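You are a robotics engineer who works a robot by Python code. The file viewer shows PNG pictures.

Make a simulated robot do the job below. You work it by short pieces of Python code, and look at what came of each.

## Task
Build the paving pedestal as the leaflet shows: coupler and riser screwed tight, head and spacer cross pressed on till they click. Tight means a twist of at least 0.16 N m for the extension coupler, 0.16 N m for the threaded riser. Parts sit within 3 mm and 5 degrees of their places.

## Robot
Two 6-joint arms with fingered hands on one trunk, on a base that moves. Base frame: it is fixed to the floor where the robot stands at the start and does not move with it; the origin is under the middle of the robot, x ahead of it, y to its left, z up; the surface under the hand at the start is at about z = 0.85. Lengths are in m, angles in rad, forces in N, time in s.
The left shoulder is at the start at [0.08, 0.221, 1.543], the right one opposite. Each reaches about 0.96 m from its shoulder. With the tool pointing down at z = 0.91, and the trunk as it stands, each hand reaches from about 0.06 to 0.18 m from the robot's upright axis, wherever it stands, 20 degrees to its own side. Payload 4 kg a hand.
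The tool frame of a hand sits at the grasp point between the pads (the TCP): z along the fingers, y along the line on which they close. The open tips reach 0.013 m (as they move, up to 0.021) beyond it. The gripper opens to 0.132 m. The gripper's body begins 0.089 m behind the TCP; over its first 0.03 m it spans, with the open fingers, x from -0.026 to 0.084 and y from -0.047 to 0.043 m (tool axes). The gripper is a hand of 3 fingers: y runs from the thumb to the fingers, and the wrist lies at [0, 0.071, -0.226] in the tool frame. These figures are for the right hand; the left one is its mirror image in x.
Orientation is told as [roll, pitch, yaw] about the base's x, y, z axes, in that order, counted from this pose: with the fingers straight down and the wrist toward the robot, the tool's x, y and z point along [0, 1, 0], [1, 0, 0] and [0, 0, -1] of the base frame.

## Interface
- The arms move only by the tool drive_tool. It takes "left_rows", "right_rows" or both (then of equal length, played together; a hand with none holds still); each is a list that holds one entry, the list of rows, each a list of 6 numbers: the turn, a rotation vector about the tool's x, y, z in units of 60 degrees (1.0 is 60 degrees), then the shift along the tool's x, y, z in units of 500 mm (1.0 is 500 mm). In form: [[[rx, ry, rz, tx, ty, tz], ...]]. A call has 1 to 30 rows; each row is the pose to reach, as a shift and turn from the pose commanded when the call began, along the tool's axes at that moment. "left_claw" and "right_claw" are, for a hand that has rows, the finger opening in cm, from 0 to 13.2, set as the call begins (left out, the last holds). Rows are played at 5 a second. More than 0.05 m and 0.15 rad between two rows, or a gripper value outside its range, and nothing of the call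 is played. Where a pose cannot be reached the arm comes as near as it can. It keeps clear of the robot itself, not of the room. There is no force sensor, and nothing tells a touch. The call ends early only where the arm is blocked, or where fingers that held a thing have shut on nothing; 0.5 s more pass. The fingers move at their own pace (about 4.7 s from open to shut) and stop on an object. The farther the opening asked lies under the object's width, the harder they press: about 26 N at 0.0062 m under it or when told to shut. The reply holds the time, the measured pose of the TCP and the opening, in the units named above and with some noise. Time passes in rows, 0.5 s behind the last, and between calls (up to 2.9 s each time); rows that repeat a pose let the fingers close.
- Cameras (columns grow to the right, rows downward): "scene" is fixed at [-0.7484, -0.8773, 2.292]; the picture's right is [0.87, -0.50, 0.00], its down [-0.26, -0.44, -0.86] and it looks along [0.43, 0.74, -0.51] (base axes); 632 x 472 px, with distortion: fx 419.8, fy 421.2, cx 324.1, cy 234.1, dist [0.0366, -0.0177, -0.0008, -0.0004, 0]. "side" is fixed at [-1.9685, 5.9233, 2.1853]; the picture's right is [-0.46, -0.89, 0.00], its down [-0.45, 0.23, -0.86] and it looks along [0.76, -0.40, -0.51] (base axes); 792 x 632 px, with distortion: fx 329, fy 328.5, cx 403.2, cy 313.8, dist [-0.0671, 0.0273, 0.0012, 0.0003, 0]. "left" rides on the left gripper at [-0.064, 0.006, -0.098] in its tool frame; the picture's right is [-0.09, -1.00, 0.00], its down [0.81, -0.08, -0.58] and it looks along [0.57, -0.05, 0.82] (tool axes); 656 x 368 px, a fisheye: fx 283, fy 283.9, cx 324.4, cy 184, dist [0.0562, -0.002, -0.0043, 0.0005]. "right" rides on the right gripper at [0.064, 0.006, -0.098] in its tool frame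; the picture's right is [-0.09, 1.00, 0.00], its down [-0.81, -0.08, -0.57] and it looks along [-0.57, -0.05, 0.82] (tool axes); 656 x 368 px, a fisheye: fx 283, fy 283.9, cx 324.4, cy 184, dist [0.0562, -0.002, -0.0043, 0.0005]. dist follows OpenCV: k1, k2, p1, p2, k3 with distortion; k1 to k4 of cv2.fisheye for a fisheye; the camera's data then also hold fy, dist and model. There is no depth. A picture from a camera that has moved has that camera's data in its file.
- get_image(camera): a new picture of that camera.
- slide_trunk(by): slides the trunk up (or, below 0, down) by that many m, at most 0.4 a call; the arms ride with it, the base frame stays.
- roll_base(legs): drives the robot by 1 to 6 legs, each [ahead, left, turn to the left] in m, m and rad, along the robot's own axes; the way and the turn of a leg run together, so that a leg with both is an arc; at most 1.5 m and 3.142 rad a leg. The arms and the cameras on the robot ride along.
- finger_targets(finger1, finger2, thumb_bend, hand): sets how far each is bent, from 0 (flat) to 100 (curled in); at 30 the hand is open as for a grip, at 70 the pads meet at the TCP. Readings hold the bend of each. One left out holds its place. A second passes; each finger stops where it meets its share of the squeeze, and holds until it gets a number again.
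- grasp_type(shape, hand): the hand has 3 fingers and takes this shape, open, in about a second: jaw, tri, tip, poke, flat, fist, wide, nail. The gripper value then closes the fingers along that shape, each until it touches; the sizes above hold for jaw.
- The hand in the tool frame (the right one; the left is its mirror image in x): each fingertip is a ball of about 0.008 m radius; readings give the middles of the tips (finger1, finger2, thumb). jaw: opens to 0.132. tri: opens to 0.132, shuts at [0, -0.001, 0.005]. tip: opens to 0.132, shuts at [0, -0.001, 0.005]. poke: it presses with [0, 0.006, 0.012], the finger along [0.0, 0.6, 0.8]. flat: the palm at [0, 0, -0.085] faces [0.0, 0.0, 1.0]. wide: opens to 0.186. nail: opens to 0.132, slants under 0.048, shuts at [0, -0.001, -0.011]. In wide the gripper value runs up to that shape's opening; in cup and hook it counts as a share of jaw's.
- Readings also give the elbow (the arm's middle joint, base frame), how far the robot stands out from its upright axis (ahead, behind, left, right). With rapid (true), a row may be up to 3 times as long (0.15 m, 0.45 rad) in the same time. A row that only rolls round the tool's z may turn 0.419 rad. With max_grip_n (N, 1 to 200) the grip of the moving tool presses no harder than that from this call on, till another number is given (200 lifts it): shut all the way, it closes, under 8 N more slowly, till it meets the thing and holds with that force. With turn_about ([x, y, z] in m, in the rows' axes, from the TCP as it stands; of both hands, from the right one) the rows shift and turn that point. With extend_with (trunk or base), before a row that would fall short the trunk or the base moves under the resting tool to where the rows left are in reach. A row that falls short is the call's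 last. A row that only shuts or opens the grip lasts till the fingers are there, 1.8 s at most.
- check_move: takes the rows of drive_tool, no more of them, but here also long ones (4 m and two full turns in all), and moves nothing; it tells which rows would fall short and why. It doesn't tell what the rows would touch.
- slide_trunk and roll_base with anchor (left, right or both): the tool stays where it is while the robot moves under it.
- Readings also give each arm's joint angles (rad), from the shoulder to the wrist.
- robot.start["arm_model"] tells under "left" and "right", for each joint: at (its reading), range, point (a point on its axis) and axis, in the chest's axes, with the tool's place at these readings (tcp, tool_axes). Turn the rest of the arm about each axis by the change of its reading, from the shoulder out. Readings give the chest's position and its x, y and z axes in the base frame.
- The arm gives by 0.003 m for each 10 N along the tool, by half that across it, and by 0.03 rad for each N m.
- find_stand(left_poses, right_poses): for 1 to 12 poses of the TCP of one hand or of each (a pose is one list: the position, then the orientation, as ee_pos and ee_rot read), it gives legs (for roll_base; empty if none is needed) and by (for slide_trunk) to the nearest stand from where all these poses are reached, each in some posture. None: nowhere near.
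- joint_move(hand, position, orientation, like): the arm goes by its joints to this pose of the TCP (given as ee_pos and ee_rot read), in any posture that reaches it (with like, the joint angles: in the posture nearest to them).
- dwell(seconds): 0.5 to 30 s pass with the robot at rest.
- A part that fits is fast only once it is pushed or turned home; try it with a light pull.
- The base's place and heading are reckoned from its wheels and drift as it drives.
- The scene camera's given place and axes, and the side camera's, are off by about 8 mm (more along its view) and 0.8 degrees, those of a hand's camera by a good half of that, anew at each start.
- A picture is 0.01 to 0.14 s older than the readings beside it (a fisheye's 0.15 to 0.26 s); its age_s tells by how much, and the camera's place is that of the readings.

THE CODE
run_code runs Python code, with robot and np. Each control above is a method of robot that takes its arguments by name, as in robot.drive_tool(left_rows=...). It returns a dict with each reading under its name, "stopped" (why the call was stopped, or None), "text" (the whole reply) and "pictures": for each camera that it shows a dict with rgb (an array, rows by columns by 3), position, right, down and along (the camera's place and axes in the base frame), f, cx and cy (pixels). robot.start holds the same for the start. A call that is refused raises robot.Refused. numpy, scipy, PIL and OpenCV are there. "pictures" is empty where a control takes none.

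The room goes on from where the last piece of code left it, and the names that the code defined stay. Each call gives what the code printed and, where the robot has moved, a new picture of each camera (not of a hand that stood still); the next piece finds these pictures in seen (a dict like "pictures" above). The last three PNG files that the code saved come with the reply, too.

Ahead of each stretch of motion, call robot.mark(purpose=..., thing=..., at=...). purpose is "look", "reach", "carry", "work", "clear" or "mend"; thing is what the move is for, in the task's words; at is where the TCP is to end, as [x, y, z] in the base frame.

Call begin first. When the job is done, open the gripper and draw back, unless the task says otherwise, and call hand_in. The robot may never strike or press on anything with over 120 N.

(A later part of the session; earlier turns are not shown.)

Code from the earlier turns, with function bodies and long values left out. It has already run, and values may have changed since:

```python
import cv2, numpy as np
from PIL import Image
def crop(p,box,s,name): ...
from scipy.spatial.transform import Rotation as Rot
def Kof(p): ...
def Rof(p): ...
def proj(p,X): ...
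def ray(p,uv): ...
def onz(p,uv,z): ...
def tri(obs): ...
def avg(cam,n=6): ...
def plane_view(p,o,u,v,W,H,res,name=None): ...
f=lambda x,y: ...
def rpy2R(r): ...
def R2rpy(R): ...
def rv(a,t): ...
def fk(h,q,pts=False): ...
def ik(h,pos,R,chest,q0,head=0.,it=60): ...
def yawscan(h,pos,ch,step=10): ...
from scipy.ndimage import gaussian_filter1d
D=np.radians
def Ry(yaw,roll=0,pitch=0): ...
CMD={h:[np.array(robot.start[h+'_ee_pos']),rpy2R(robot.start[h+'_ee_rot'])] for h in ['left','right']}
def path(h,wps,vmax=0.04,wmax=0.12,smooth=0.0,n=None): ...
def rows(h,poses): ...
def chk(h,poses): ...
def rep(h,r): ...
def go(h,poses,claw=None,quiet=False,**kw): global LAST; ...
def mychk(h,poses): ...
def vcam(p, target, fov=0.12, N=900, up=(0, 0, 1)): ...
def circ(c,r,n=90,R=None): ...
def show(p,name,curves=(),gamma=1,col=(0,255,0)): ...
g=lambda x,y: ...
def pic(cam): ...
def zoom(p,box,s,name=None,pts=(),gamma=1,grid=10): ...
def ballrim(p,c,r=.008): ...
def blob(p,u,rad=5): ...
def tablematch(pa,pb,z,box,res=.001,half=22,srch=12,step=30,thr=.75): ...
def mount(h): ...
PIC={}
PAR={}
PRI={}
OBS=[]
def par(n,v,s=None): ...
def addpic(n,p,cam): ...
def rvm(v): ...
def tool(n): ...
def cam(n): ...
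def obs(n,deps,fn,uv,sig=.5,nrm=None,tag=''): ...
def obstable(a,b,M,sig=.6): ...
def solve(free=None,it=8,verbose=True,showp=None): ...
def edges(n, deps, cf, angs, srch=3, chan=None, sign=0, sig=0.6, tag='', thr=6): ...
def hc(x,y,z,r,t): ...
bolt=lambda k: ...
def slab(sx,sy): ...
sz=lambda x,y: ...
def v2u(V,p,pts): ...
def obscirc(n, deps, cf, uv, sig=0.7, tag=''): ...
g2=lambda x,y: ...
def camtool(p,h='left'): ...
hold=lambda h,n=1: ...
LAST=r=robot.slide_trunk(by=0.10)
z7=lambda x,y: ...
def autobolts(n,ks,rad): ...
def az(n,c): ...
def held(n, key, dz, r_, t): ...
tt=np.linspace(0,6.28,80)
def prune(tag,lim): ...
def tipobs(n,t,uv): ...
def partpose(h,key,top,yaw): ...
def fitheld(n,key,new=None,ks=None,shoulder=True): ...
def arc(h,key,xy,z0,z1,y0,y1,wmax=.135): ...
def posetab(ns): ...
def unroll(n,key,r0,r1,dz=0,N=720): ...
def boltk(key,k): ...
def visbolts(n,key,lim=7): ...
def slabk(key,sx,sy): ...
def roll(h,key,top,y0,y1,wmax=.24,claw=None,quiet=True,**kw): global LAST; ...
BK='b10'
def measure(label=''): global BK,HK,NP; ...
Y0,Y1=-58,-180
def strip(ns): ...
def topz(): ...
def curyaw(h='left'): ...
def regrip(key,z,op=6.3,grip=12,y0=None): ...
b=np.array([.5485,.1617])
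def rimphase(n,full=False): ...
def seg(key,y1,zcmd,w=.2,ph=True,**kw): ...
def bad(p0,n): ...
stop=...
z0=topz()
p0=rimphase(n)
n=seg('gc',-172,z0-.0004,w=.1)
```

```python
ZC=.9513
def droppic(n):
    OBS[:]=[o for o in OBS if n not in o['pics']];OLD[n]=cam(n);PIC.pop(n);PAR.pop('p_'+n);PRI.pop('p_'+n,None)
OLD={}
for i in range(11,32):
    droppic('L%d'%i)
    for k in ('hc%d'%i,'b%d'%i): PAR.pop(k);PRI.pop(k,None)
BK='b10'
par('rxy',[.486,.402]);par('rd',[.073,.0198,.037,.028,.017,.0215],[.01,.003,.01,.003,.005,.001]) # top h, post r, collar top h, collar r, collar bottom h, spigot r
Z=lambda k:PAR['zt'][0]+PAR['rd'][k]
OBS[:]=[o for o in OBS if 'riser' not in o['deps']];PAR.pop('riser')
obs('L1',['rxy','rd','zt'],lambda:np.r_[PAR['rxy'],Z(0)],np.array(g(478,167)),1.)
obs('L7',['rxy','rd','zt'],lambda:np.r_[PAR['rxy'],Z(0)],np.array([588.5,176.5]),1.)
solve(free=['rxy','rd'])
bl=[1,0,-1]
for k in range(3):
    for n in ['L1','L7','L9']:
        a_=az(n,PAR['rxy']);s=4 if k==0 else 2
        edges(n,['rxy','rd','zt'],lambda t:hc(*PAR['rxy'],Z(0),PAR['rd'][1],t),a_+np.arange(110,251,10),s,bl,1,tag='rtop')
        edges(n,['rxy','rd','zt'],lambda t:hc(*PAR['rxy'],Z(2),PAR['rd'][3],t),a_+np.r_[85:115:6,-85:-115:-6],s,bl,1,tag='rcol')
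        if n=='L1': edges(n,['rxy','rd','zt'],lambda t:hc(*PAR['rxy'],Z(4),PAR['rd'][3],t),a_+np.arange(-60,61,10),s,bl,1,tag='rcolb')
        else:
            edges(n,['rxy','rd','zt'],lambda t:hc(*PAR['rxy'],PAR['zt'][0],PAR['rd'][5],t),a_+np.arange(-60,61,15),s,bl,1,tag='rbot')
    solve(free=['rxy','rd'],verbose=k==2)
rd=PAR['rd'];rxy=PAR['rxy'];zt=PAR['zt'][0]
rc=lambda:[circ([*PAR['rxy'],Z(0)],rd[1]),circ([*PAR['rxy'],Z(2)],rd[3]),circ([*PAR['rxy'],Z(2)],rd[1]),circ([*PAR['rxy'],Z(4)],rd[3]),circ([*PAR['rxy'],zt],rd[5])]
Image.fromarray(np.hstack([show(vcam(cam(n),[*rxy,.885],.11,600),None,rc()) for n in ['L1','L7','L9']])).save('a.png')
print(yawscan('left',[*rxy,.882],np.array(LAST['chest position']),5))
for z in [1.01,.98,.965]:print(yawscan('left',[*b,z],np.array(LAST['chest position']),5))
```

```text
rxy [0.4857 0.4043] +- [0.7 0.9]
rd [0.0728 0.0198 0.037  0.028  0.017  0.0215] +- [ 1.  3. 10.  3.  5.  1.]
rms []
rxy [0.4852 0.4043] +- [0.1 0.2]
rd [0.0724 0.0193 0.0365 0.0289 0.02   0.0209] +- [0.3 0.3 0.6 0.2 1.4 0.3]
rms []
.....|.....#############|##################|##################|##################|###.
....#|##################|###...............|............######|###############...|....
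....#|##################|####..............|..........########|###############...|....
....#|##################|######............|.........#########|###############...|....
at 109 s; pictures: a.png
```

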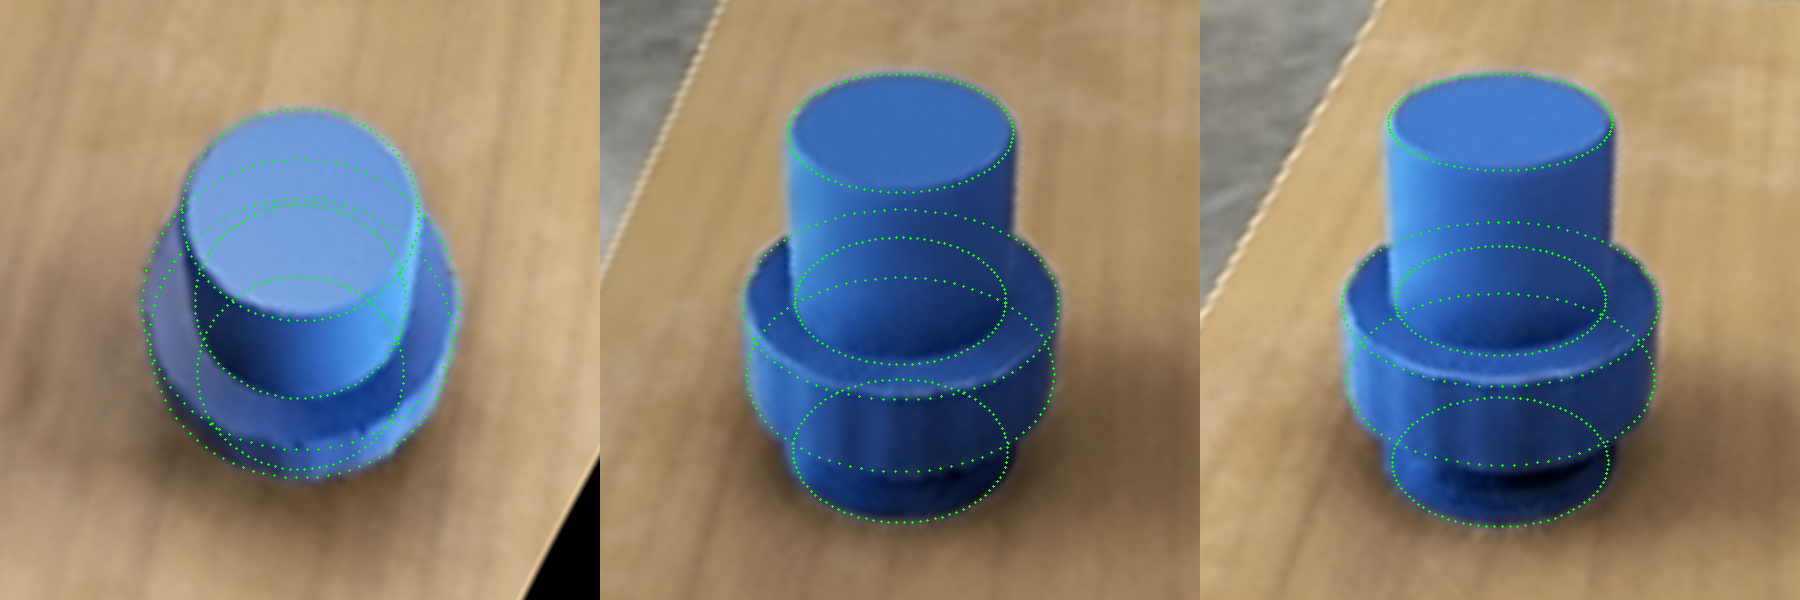

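```python
robot.mark(purpose='clear',thing='extension coupler',at=[.55,.162,.985])
go('left',hold('left'),claw=6.3,quiet=True)
robot.mark(purpose='reach',thing='threaded riser',at=[float(rxy[0]),float(rxy[1]),.884])
par('gr',[-.0015,.003,-.038,0,0])
p0=CMD['left'][0]
ps=path('left',[(p0+[0,0,.062],Ry(-168)),partpose('left','gr',[rxy[0]+.008,rxy[1]-.03,1.025],-88),partpose('left','gr',[*rxy,.985],-85)],vmax=.032,wmax=.14,smooth=.6)
r=chk('left',ps);print(np.array([p for p,_ in ps]))
if 'fall short' not in r['text']:
    r=go('left',ps,claw=8.2)
    addpic('L32',pic('left'),'left')
    show(vcam(cam('L32'),[*rxy,.885],.13),'a.png',rc());
```

```text
18 rows: every row is in reach
left fingertips at the last pose, as now bent (base frame): [[0.478, 0.367, 0.942], [0.502, 0.369, 0.942], [0.482, 0.448, 0.943]]
[[0.5526 0.1615 0.9379]
 [0.5526 0.1616 0.9504]
 [0.5524 0.1622 0.9703]
 [0.5508 0.1682 0.9897]
 [0.5464 0.1848 0.9947]
 [0.5411 0.205  0.9943]
 [0.5358 0.2253 0.9936]
 [0.5304 0.2457 0.9929]
 [0.525  0.2661 0.9922]
 [0.5197 0.2864 0.9915]
 [0.5143 0.3068 0.9908]
 [0.5089 0.3271 0.9901]
 [0.5036 0.3475 0.9894]
 [0.4982 0.3677 0.987 ]
 [0.4934 0.3858 0.9758]
 [0.49   0.3984 0.9613]
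 [0.488  0.4058 0.9517]
 [0.4873 0.4083 0.9484]]
t 114.0 stopped None | pos [0.4874 0.4085 0.9472] rot [ -0.23   0.06 -84.86] open 0.0805 bend [45.0, 45.0, 46.0]
   meas-cmd mm [ 0.1  0.2 -1.2] deg [0.04 0.23 0.15] q [0.276, 0.122, 0.0, 1.456, -0.691, -1.457, -1.717] chest [0.006, 0.0012, 1.5778]
   tips [[-0.0115, 0.0476, 0.0045], [0.012, 0.048, 0.0053], [0.0005, -0.0495, 0.0044]]
at 114 s; pictures: scene, left, side, a.png
```

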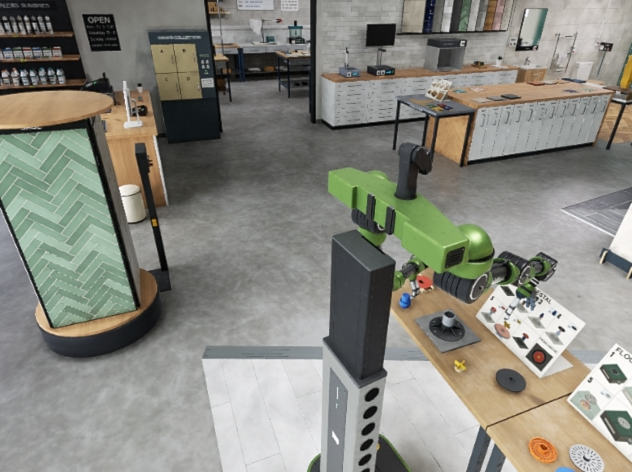

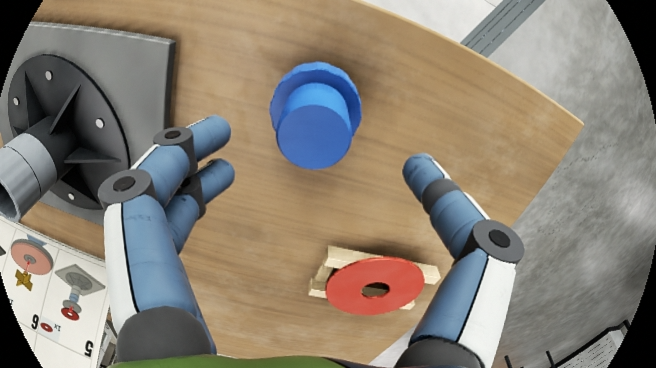

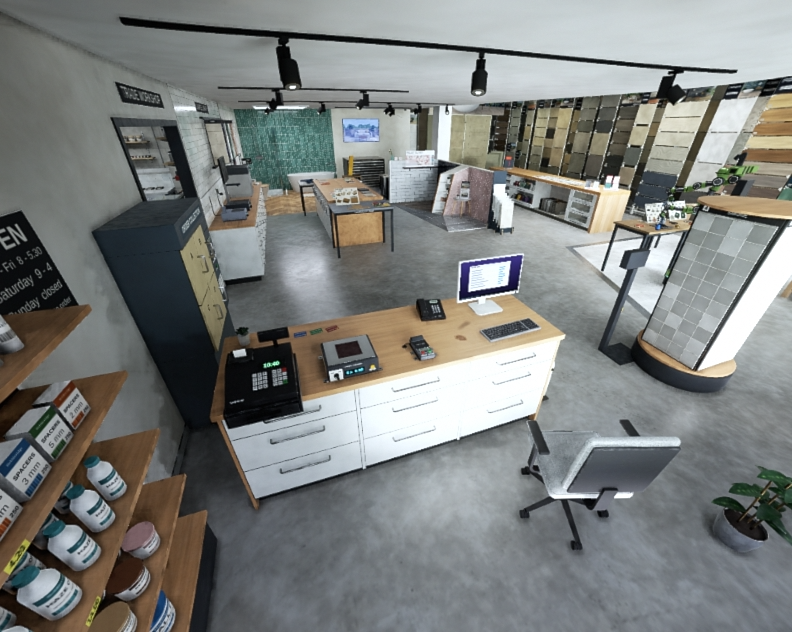

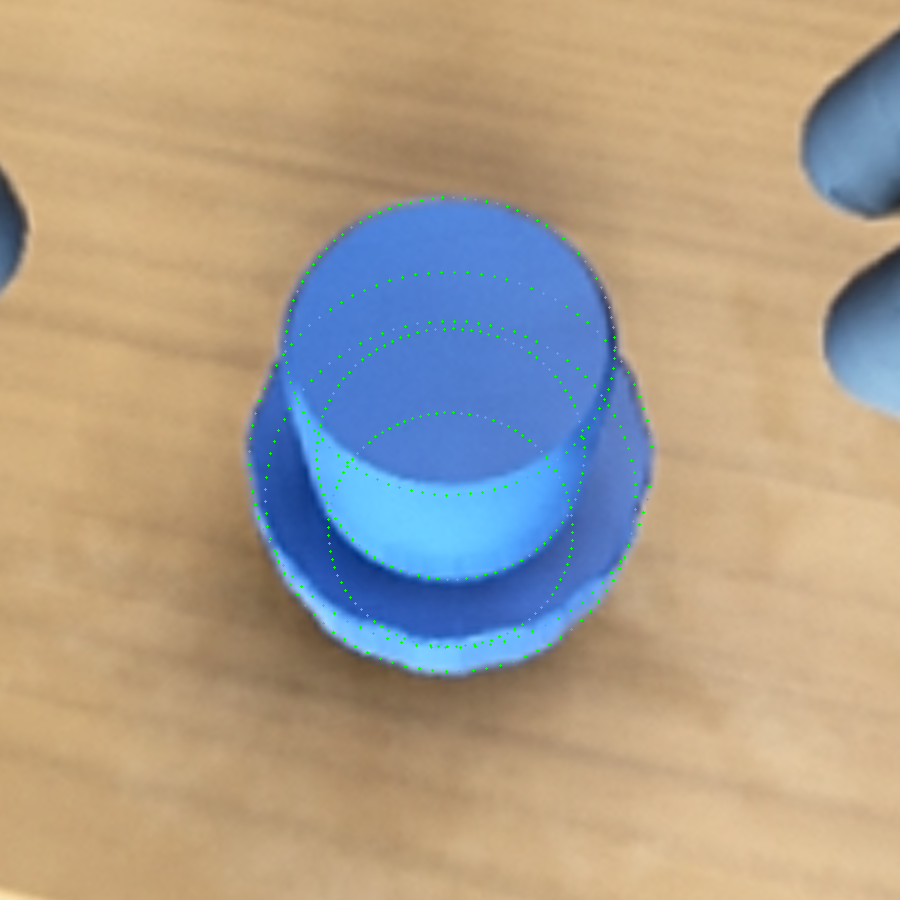

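```python
show(vcam(cam('L32'),[*b,.905],.14),'b.png',gamma=.7)
ps=path('left',[partpose('left','gr',[*rxy,zt+.073],-85)],vmax=.018)
r=go('left',ps,claw=7.4)
addpic('L33',pic('left'),'left')
im0=show(vcam(cam('L33'),[*rxy,.89],.11,750),None,rc())
# is it still in place?
u_=proj(cam('L33'),np.r_[circ([*rxy,Z(0)],.016,12),circ([*rxy,Z(2)],.025,12)]).round().astype(int);px=PIC['L33']['rgb'][u_[:,1],u_[:,0]].astype(int);ok=(px[:,2]-px[:,0]>25).mean();print(ok)
if ok>.95:
    r=go('left',hold('left'),claw=0,max_grip_n=20)
    addpic('L34',pic('left'),'left')
    Image.fromarray(np.hstack([im0,show(vcam(cam('L34'),[*rxy,.89],.11,750),None,rc())])).save('a.png')
```

```text
t 115.7 stopped None | pos [0.4861 0.4085 0.8843] rot [ -0.11   0.06 -84.86] open 0.0726 bend [48.0, 48.0, 48.0]
   meas-cmd mm [-1.2  0.2 -1.1] deg [0.05 0.12 0.15] q [0.278, 0.159, 0.0, 1.223, -0.716, -1.306, -1.59] chest [0.0059, 0.0012, 1.5778]
   tips [[-0.0118, 0.0448, 0.0052], [0.0117, 0.0442, 0.0044], [-0.0002, -0.046, 0.0047]]
1.0
t 117.3 stopped None | pos [0.4858 0.4085 0.8839] rot [ -0.23   0.06 -84.86] open 0.0504 bend [54.0, 55.0, 55.0]
   meas-cmd mm [-1.5  0.2 -1.5] deg [0.04 0.23 0.15] q [0.278, 0.157, 0.0, 1.223, -0.716, -1.304, -1.59] chest [0.006, 0.0013, 1.5778]
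   tips [[-0.0118, 0.0344, 0.0051], [0.0124, 0.0339, 0.0042], [-0.0006, -0.0318, 0.0036]]
at 117 s; pictures: scene, left, side, b.png, a.png
```

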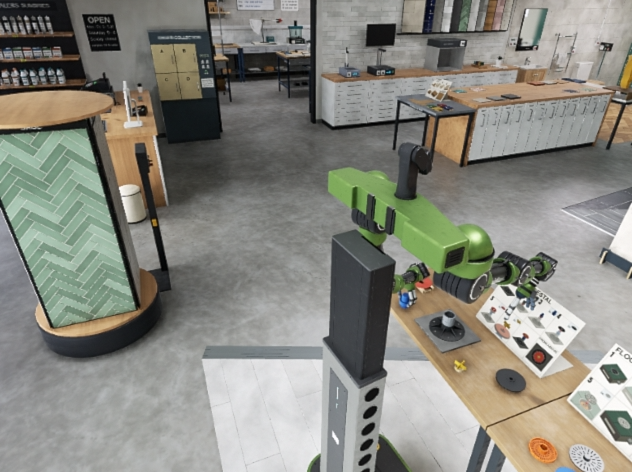

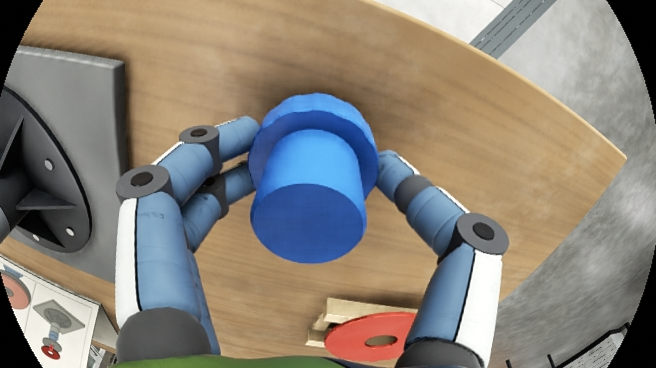

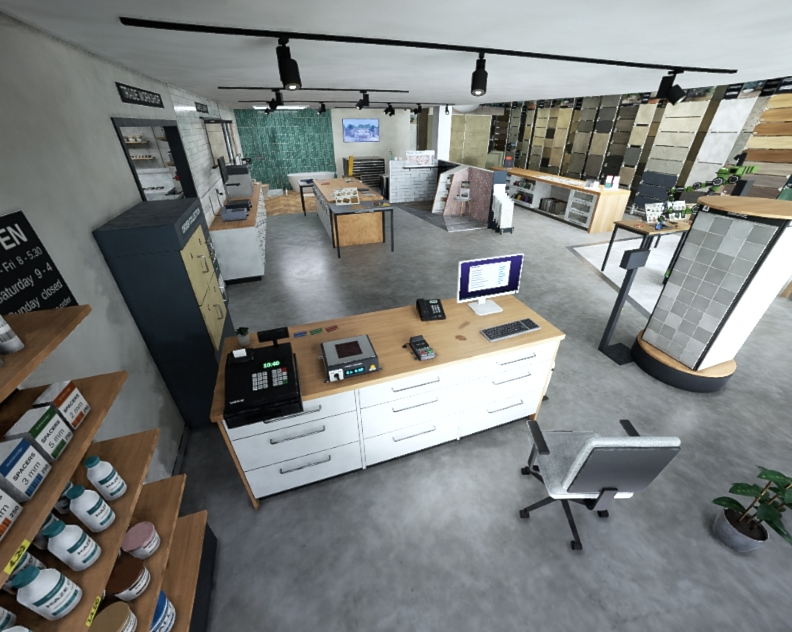

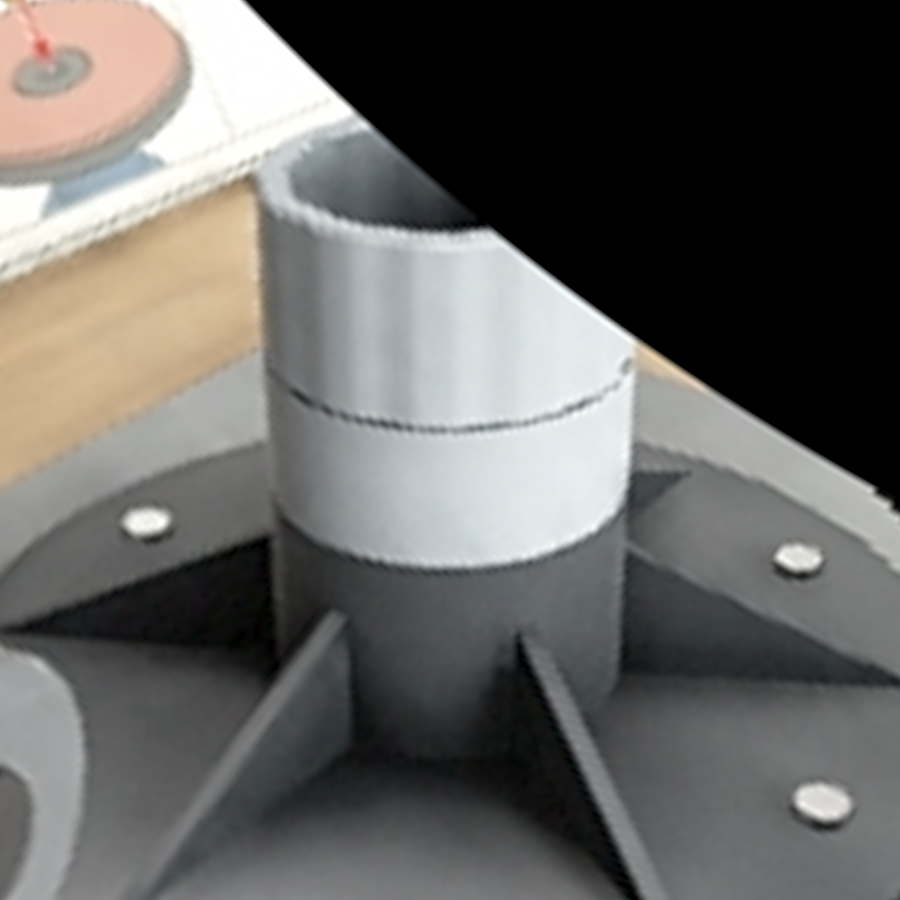

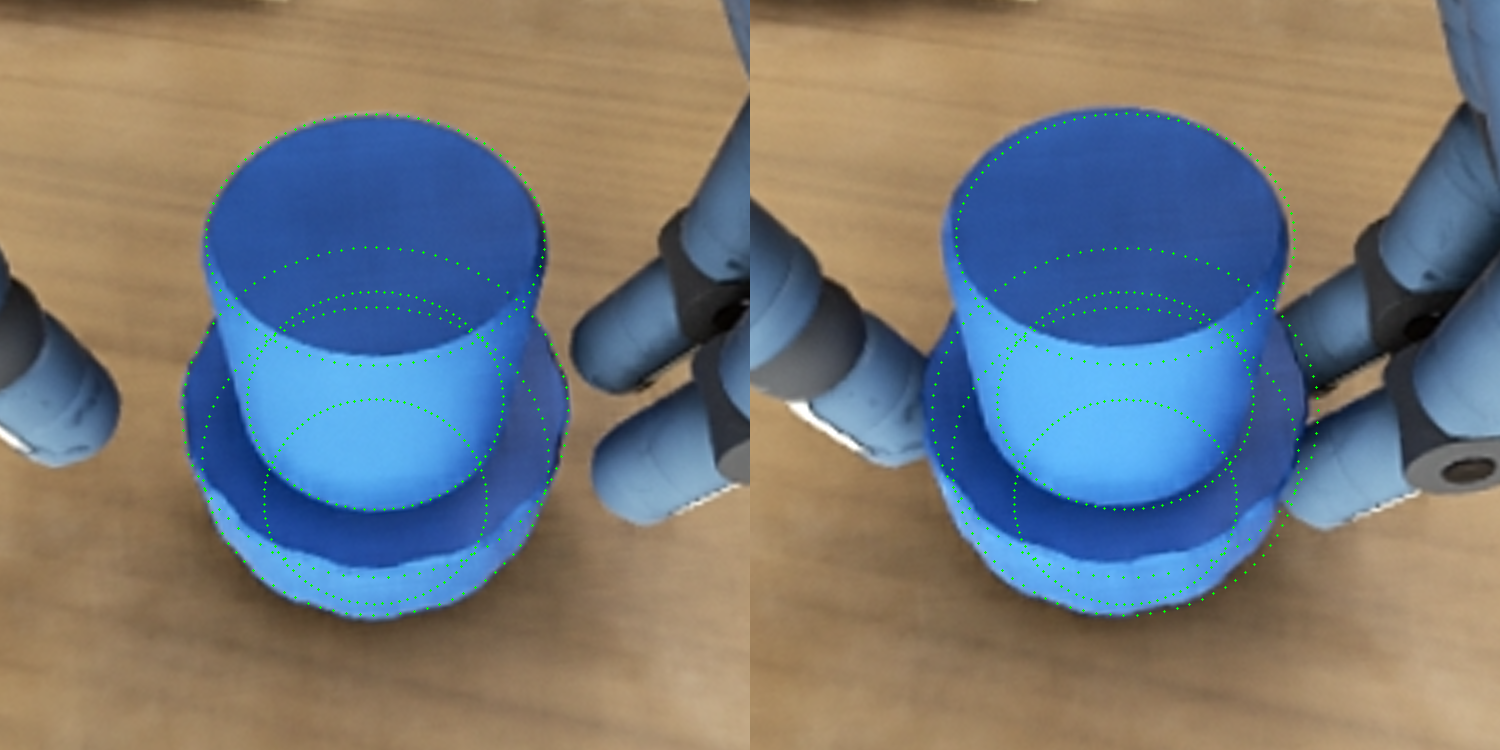

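```python
par('rq',[.073,.019,.038,.028,.018],[.003,.002,.003,.002,.002]);Zq=lambda k:PAR['zt'][0]+PAR['rq'][k]
for n in ['L32','L33']: obstable('L1',n,tablematch(cam('L1'),cam(n),zt,(.33,1.0,.2,.65),thr=.75,step=30,half=16,srch=8),.7)
for k in range(3):
    for n in ['L1','L7','L32','L33']:
        a_=az(n,PAR['rxy'])
        edges(n,['rxy','rq','zt'],lambda t:hc(*PAR['rxy'],Zq(0),PAR['rq'][1],t),a_+np.r_[110:251:10,-60:61:10],3,[.3,.6,.1],0,tag='rtop')
        if n in('L32','L33','L7'): edges(n,['rxy','rq','zt'],lambda t:hc(*PAR['rxy'],Zq(2),PAR['rq'][3],t),a_+np.r_[-60:61:6],3,[.3,.6,.1],0,tag='rcol')
        if n in('L32','L33'): edges(n,['rxy','rq','zt'],lambda t:hc(*PAR['rxy'],Zq(4),PAR['rq'][3],t),a_+np.r_[-54:55:6],3,[0,-.3,-1],1,tag='rcolb')
    solve(free=['rxy','rq','p_L32','p_L33'],verbose=k==2)
def fitriser(n,key,new):
    par(new,PAR[key].copy(),[.004,.004,.01,.05,.05]);key=new;q=PAR['rq']
    for k in range(3):
        s=5 if k==0 else 3
        edges(n,[key],lambda t:held(n,key,0,q[1],t),175+np.r_[110:251:8,-60:61:8],s,None,0,tag='rtop',sig=.7)
        edges(n,[key],lambda t:held(n,key,q[0]-q[2],q[3],t),175+np.r_[-60:61:6],s,[.3,.6,.1],0,tag='rcol',sig=.8,thr=3)
        edges(n,[key],lambda t:held(n,key,q[0]-q[4],q[3],t),175+np.r_[-54:55:6],s,[0,-.3,-1],1,tag='rcolb',sig=.8)
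        solve(free=[key,'p_'+n],verbose=False)
    pt,Rt=tool(n);ax=Rt@rvm(np.r_[PAR[key][3:5],0])@[0,0,-1]
    print('\n',key,PAR[key],'top',held(n,key,0,0,np.zeros(1))[0],'end',held(n,key,q[0],0,np.zeros(1))[0],'axis',ax[:2],'tool-cmd',((pt-PIC[n]['cmd'][0])*1e3).round(1),np.degrees(Rot.from_matrix(Rt@PIC[n]['cmd'][1].T).as_rotvec()).round(2))
fitriser('L34','gr','hc34');Hr=PAR['rq'][0]
fitcoupler=fitheld;fitheld=fitriser;NP=34;HK='hc34'
robot.mark(purpose='carry',thing='threaded riser',at=[float(b[0]),float(b[1]),.98])
p0=CMD['left'][0]
ps=path('left',[(p0+[0,0,.04],Ry(-85)),(p0+[.015,-.06,.125],Ry(-85)),partpose('left','gr',[*b,ZC+Hr+.03],-80),partpose('left','gr',[*b,ZC+Hr+.016],-78)],vmax=.03,smooth=.8)
r=chk('left',ps)
if 'fall short' not in r['text']:
    r=go('left',ps);n=measure('hover')
    q=PAR['rq'];zoom(PIC[n],(150,0,500,300),3.6,'a.png',proj(cam(n),np.r_[held(n,HK,0,q[1],tt),held(n,HK,q[0]-q[2],q[3],tt),held(n,HK,q[0]-q[4],q[3],tt),circ([*b,ZC],.0272)]),gamma=.8);
```

```text
rxy [0.4854 0.4041] +- [0.1 0.1]
p_L32 [ 0.     -0.0002 -0.0007  0.0002 -0.0012 -0.0009] +- [0.2 0.1 0.3 1.2 0.8 0.5]
p_L33 [-0.0005 -0.0002  0.0007 -0.0001  0.001  -0.0004] +- [0.2 0.1 0.2 1.3 1.  1. ]
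rq [0.0729 0.0187 0.0376 0.0284 0.0148] +- [0.1 0.1 0.2 0.1 0.4]
rms [('rcol', 'L7', 1.5), ('rcol', 'L33', 1.8)]

 hc34 [ 0.0006  0.0029 -0.0375  0.0106  0.0022] top [0.4864 0.4055 0.9219] end [0.4861 0.4063 0.849 ] axis [ 0.0032 -0.0111] tool-cmd [-2.  0. -1.] [0.02 0.26 0.07]
16 rows: every row is in reach
left fingertips at the last pose, as now bent (base frame): [[0.545, 0.129, 0.997], [0.568, 0.135, 0.997], [0.543, 0.196, 0.999]]
t 121.0 stopped None | pos [0.5496 0.1663 1.0013] rot [  0.17   0.11 -78.21] open 0.0496 bend [54.0, 55.0, 55.0]
   meas-cmd mm [-0.6  0.5 -2.3] deg [ 0.15 -0.14 -0.21] q [-0.257, 0.311, 0.0, 1.361, -0.667, -1.936, -1.267] chest [0.0056, 0.0005, 1.5771]
   tips [[-0.0118, 0.0344, 0.0051], [0.0116, 0.033, 0.0048], [-0.0004, -0.0331, 0.0032]]
L35 hover bolts [2, 3, 4, 5] tex 33 base [0.5486 0.162 ] slab turn -0.04
 hc35 [ 0.0005  0.0025 -0.0375  0.007   0.0024] top [0.5503 0.1635 1.0383] end [0.5504 0.1641 0.9654] axis [-0.0024 -0.009 ] tool-cmd [-0.9  0.1 -2.9] [ 0.1  -0.09 -0.3 ]
at 121 s; pictures: scene, left, side, a.png
```

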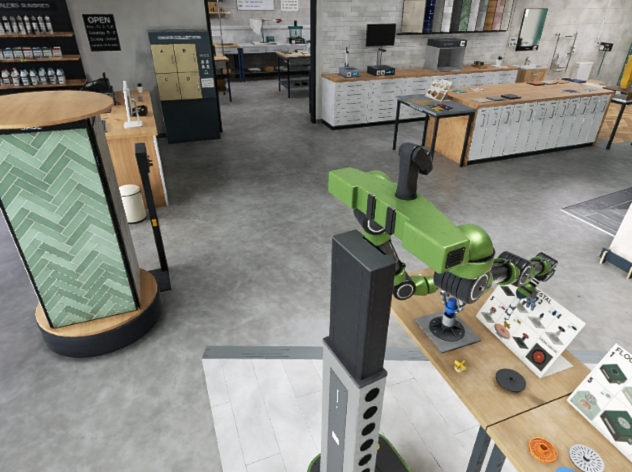

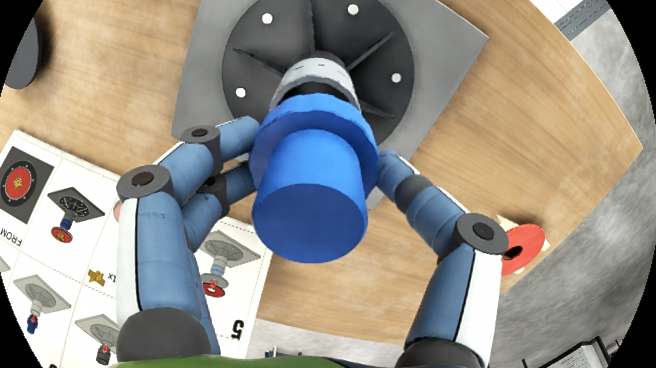

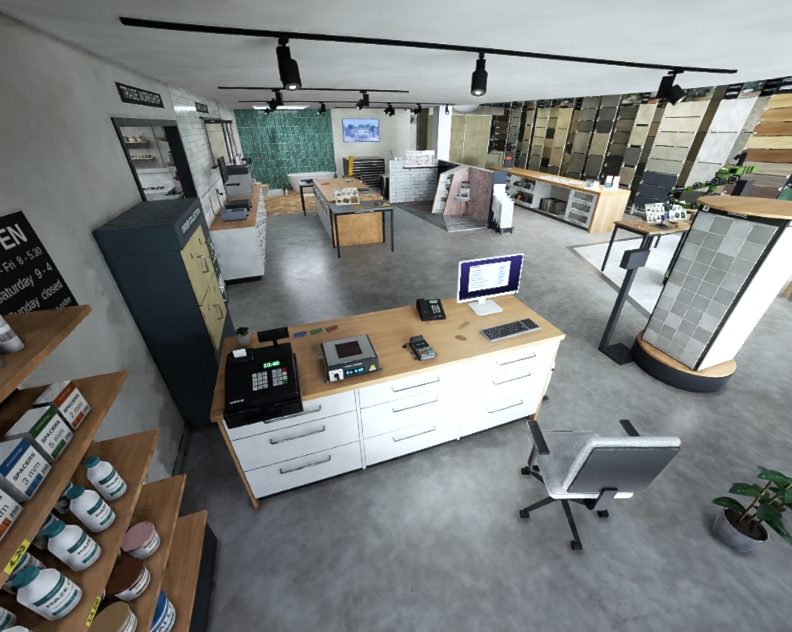

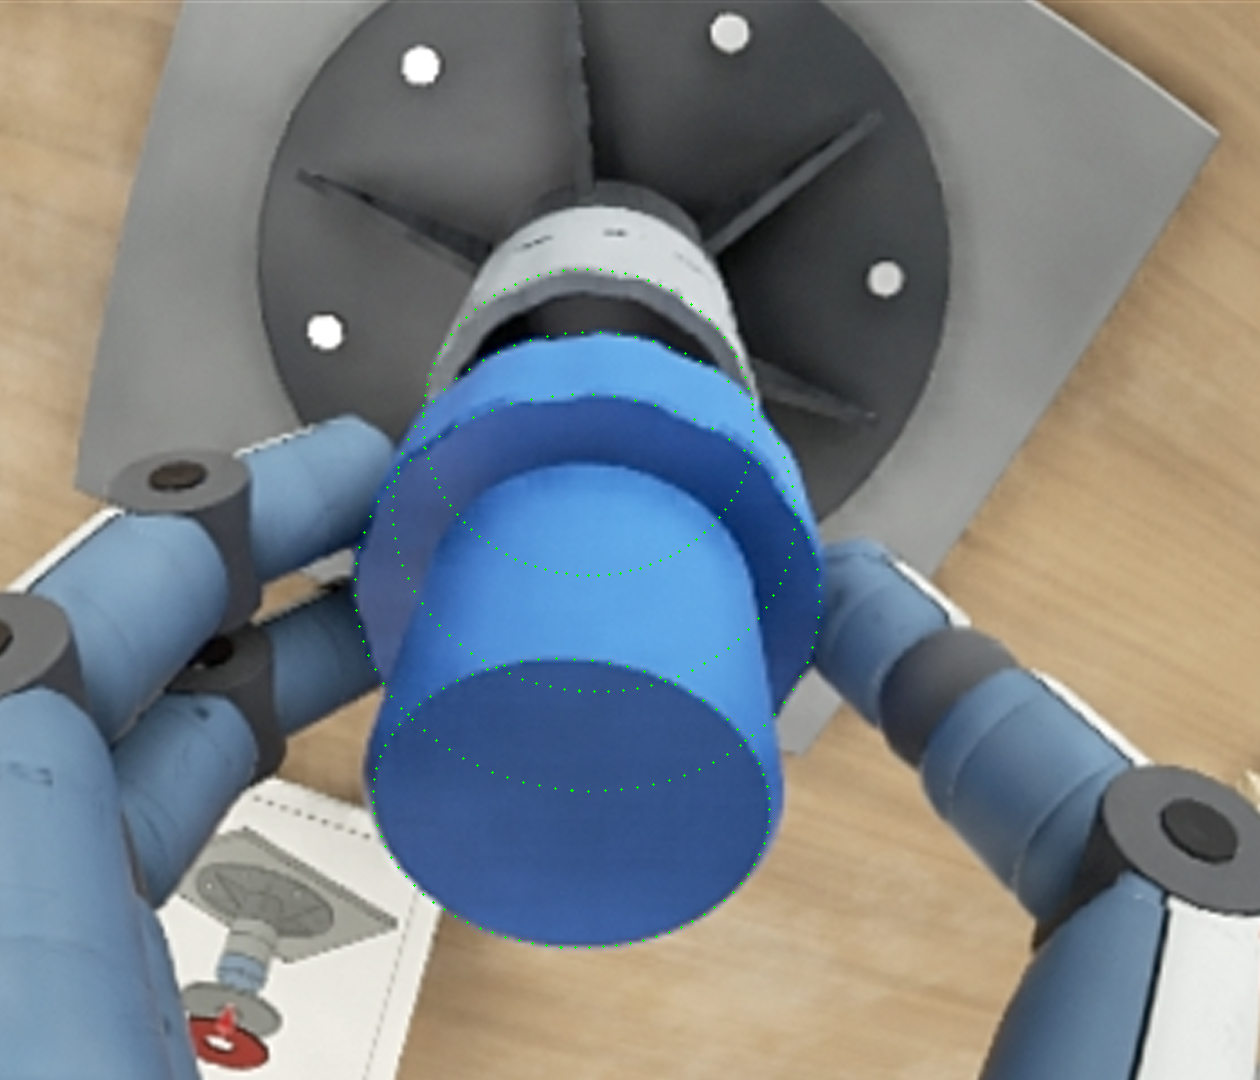

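```python
tb=np.array([.5483,.1614])
ps=path('left',[partpose('left','hc35',[*tb,ZC+Hr+.007],-74),partpose('left','hc35',[*tb,ZC+Hr-.009],-69)],vmax=.005)
r=chk('left',ps)
if 'fall short' not in r['text']:
    r=go('left',ps);n=measure('in');print('depth',ZC+Hr-topz())
    zoom(PIC[n],(150,0,500,300),3.6,'a.png',gamma=.8);
```

```text
8 rows: every row is in reach
left fingertips at the last pose, as now bent (base frame): [[0.548, 0.128, 0.972], [0.57, 0.137, 0.972], [0.535, 0.194, 0.974]]
t 123.0 stopped None | pos [0.5484 0.1638 0.979 ] rot [  0.    -0.46 -68.98] open 0.0496 bend [55.0, 55.0, 55.0]
   meas-cmd mm [ 0.5 -0.4 -0.1] deg [-0.01 -0.15  0.02] q [-0.244, 0.34, 0.0, 1.257, -0.6, -1.962, -1.089] chest [0.0043, -0.0, 1.5782]
   tips [[-0.0118, 0.0344, 0.0051], [0.0116, 0.033, 0.0048], [-0.0004, -0.0331, 0.0032]]
L36 in bolts [2, 3, 4, 5] tex 39 base [0.5485 0.1618] slab turn 0.04
 hc36 [ 0.0007  0.002  -0.0378 -0.0049  0.0014] top [0.5494 0.1623 1.0172] end [0.5497 0.1616 0.9443] axis [-0.0039  0.0105] tool-cmd [ 0.1 -0.5  0.4] [ 0.06 -0.04 -0.36]
depth 0.007006745080868626
at 123 s; pictures: scene, left, side, a.png
```

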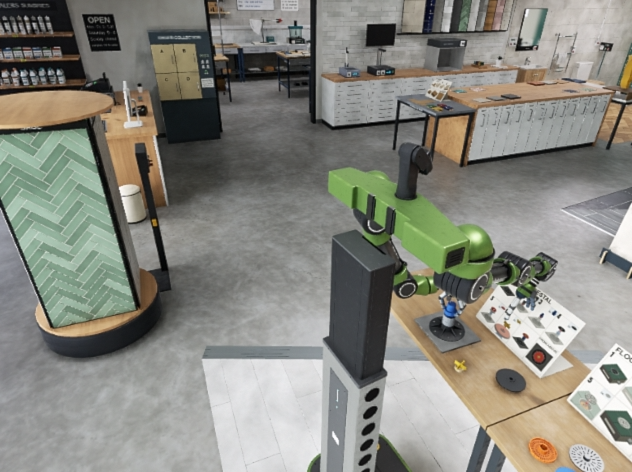

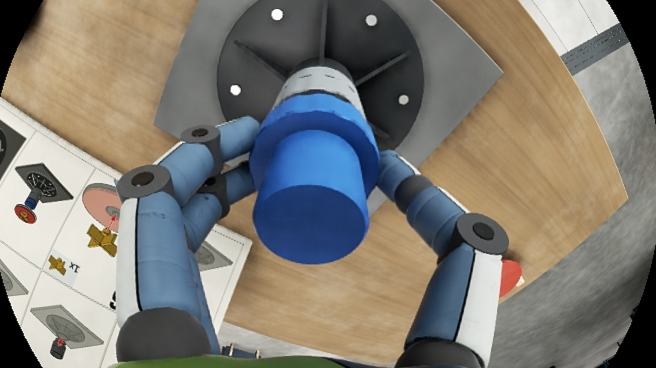

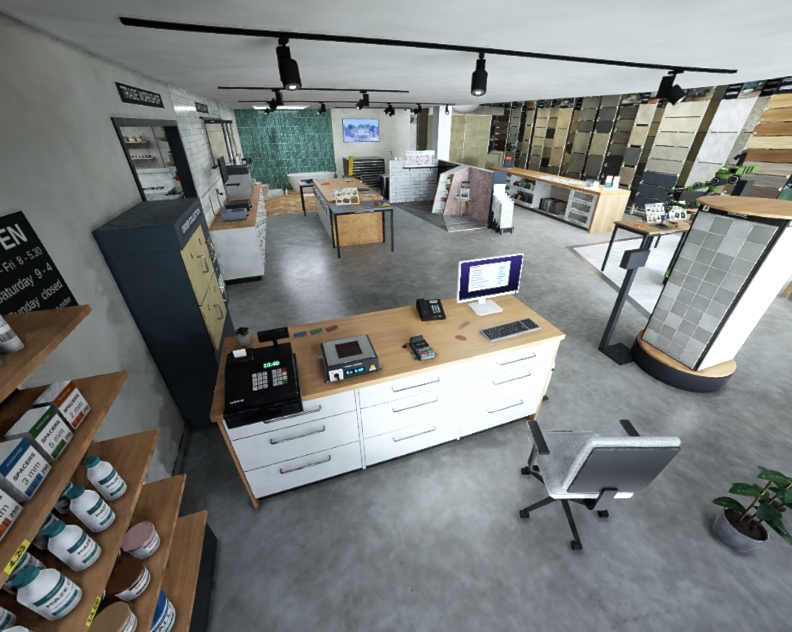

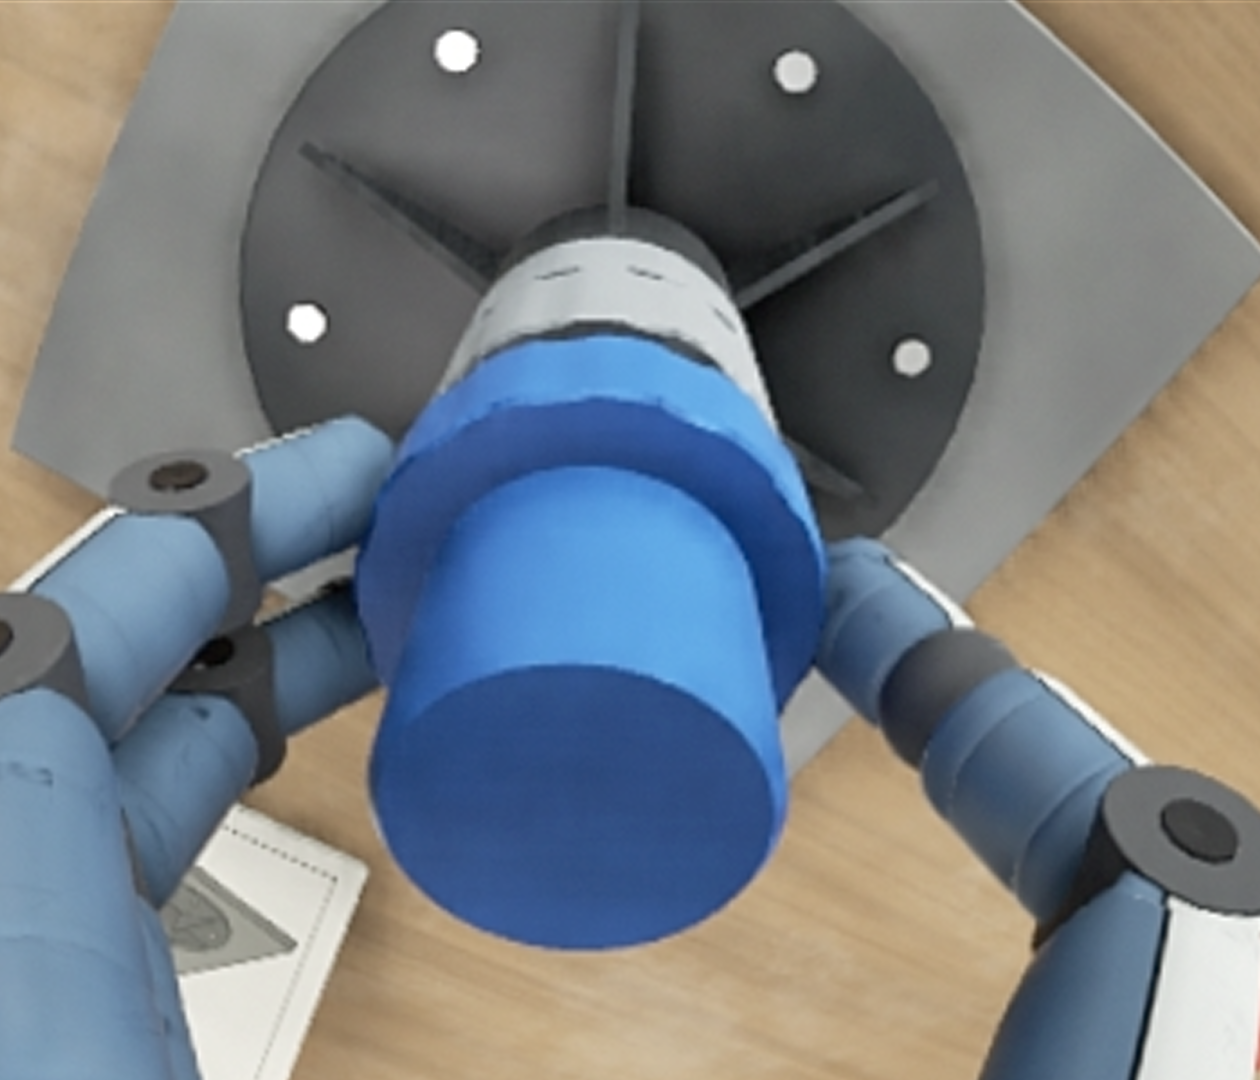

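```python
par('gr',[-.0003,.0025,-.0378,0,0]);Y0=-68
def rimphase(n,full=False,m=12):
    key='hc'+n[1:];q=PAR['rq'];im=unroll(n,key,.0255,.031,dz=q[0]-q[4],N=720).astype(float);G=im[...,2]-im[...,0]
    im2=unroll(n,key,.0255,.031,dz=q[0]-q[2],N=720).astype(float)@[.3,.6,.1];out=[]
    for G_ in (G,im2):
        gr=np.abs(gaussian_filter1d(gaussian_filter1d(G_,2,axis=1),5,axis=0,order=1));k=gr[20:80].argmax(0).astype(float)[230:470];t=np.arange(230,470)*np.pi/360
        k-=np.polyval(np.polyfit(t,k,2),t);k=np.clip(k,-10,10);w=np.hanning(len(k))
        if full: print(n,[round(abs((k*w*np.exp(-1j*j*t)).sum()/w.sum()*2),1) for j in range(8,20)])
        out.append(round(float(np.degrees(-np.angle((k*w*np.exp(-1j*m*t)).sum()))/m),1))
    return out
robot.mark(purpose='work',thing='threaded riser',at=[float(b[0]),float(b[1]),.968])
z0=ZR0=topz();print(rimphase('L35',True),rimphase('L36',True))
n=seg('gr',Y1,z0-.0035);print(rimphase(n,True))
zoom(PIC[n],(150,0,500,300),3.6,'a.png',gamma=.8);
```

```text
L35 [np.float64(2.6), np.float64(4.0), np.float64(5.1), np.float64(5.7), np.float64(5.4), np.float64(4.4), np.float64(3.0), np.float64(1.6), np.float64(0.4), np.float64(0.3), np.float64(0.6), np.float64(0.7)]
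L35 [np.float64(3.4), np.float64(4.3), np.float64(5.2), np.float64(5.9), np.float64(6.0), np.float64(5.4), np.float64(4.4), np.float64(3.1), np.float64(1.8), np.float64(1.1), np.float64(1.1), np.float64(1.3)]
L36 [np.float64(2.6), np.float64(3.7), np.float64(4.7), np.float64(5.3), np.float64(5.2), np.float64(4.4), np.float64(3.2), np.float64(1.9), np.float64(0.8), np.float64(0.2), np.float64(0.2), np.float64(0.4)]
L36 [np.float64(2.3), np.float64(2.8), np.float64(3.6), np.float64(4.6), np.float64(5.3), np.float64(5.4), np.float64(4.9), np.float64(4.0), np.float64(3.0), np.float64(2.4), np.float64(2.4), np.float64(2.6)]
[-10.9, -11.2] [-10.0, -9.8]
L37  bolts [0, 1, 2, 3] tex 9 base [0.5483 0.1621] slab turn -0.17
 hc37 [ 0.0007  0.0021 -0.038  -0.0034  0.0013] top [0.5488 0.161  1.0162] end [0.5484 0.161  0.9432] axis [0.0052 0.001 ] tool-cmd [-1.1 -0.5  0.8] [0.02 0.1  0.85]
   top 1.0162 phase [-11.5, -13.9] open 0.0496 yaw lag read 0.44 [[-0.0118, 0.0344, 0.0051], [0.0116, 0.033, 0.0048], [-0.0004, -0.0331, 0.0032]]
L37 [np.float64(2.0), np.float64(3.3), np.float64(4.5), np.float64(5.2), np.float64(5.1), np.float64(4.5), np.float64(3.4), np.float64(2.2), np.float64(1.2), np.float64(0.6), np.float64(0.5), np.float64(0.7)]
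L37 [np.float64(0.6), np.float64(1.9), np.float64(3.4), np.float64(4.8), np.float64(5.5), np.float64(5.3), np.float64(4.5), np.float64(3.5), np.float64(2.9), np.float64(3.0), np.float64(3.1), np.float64(2.5)]
[-11.5, -13.9]
at 126 s; pictures: scene, left, side, a.png
```

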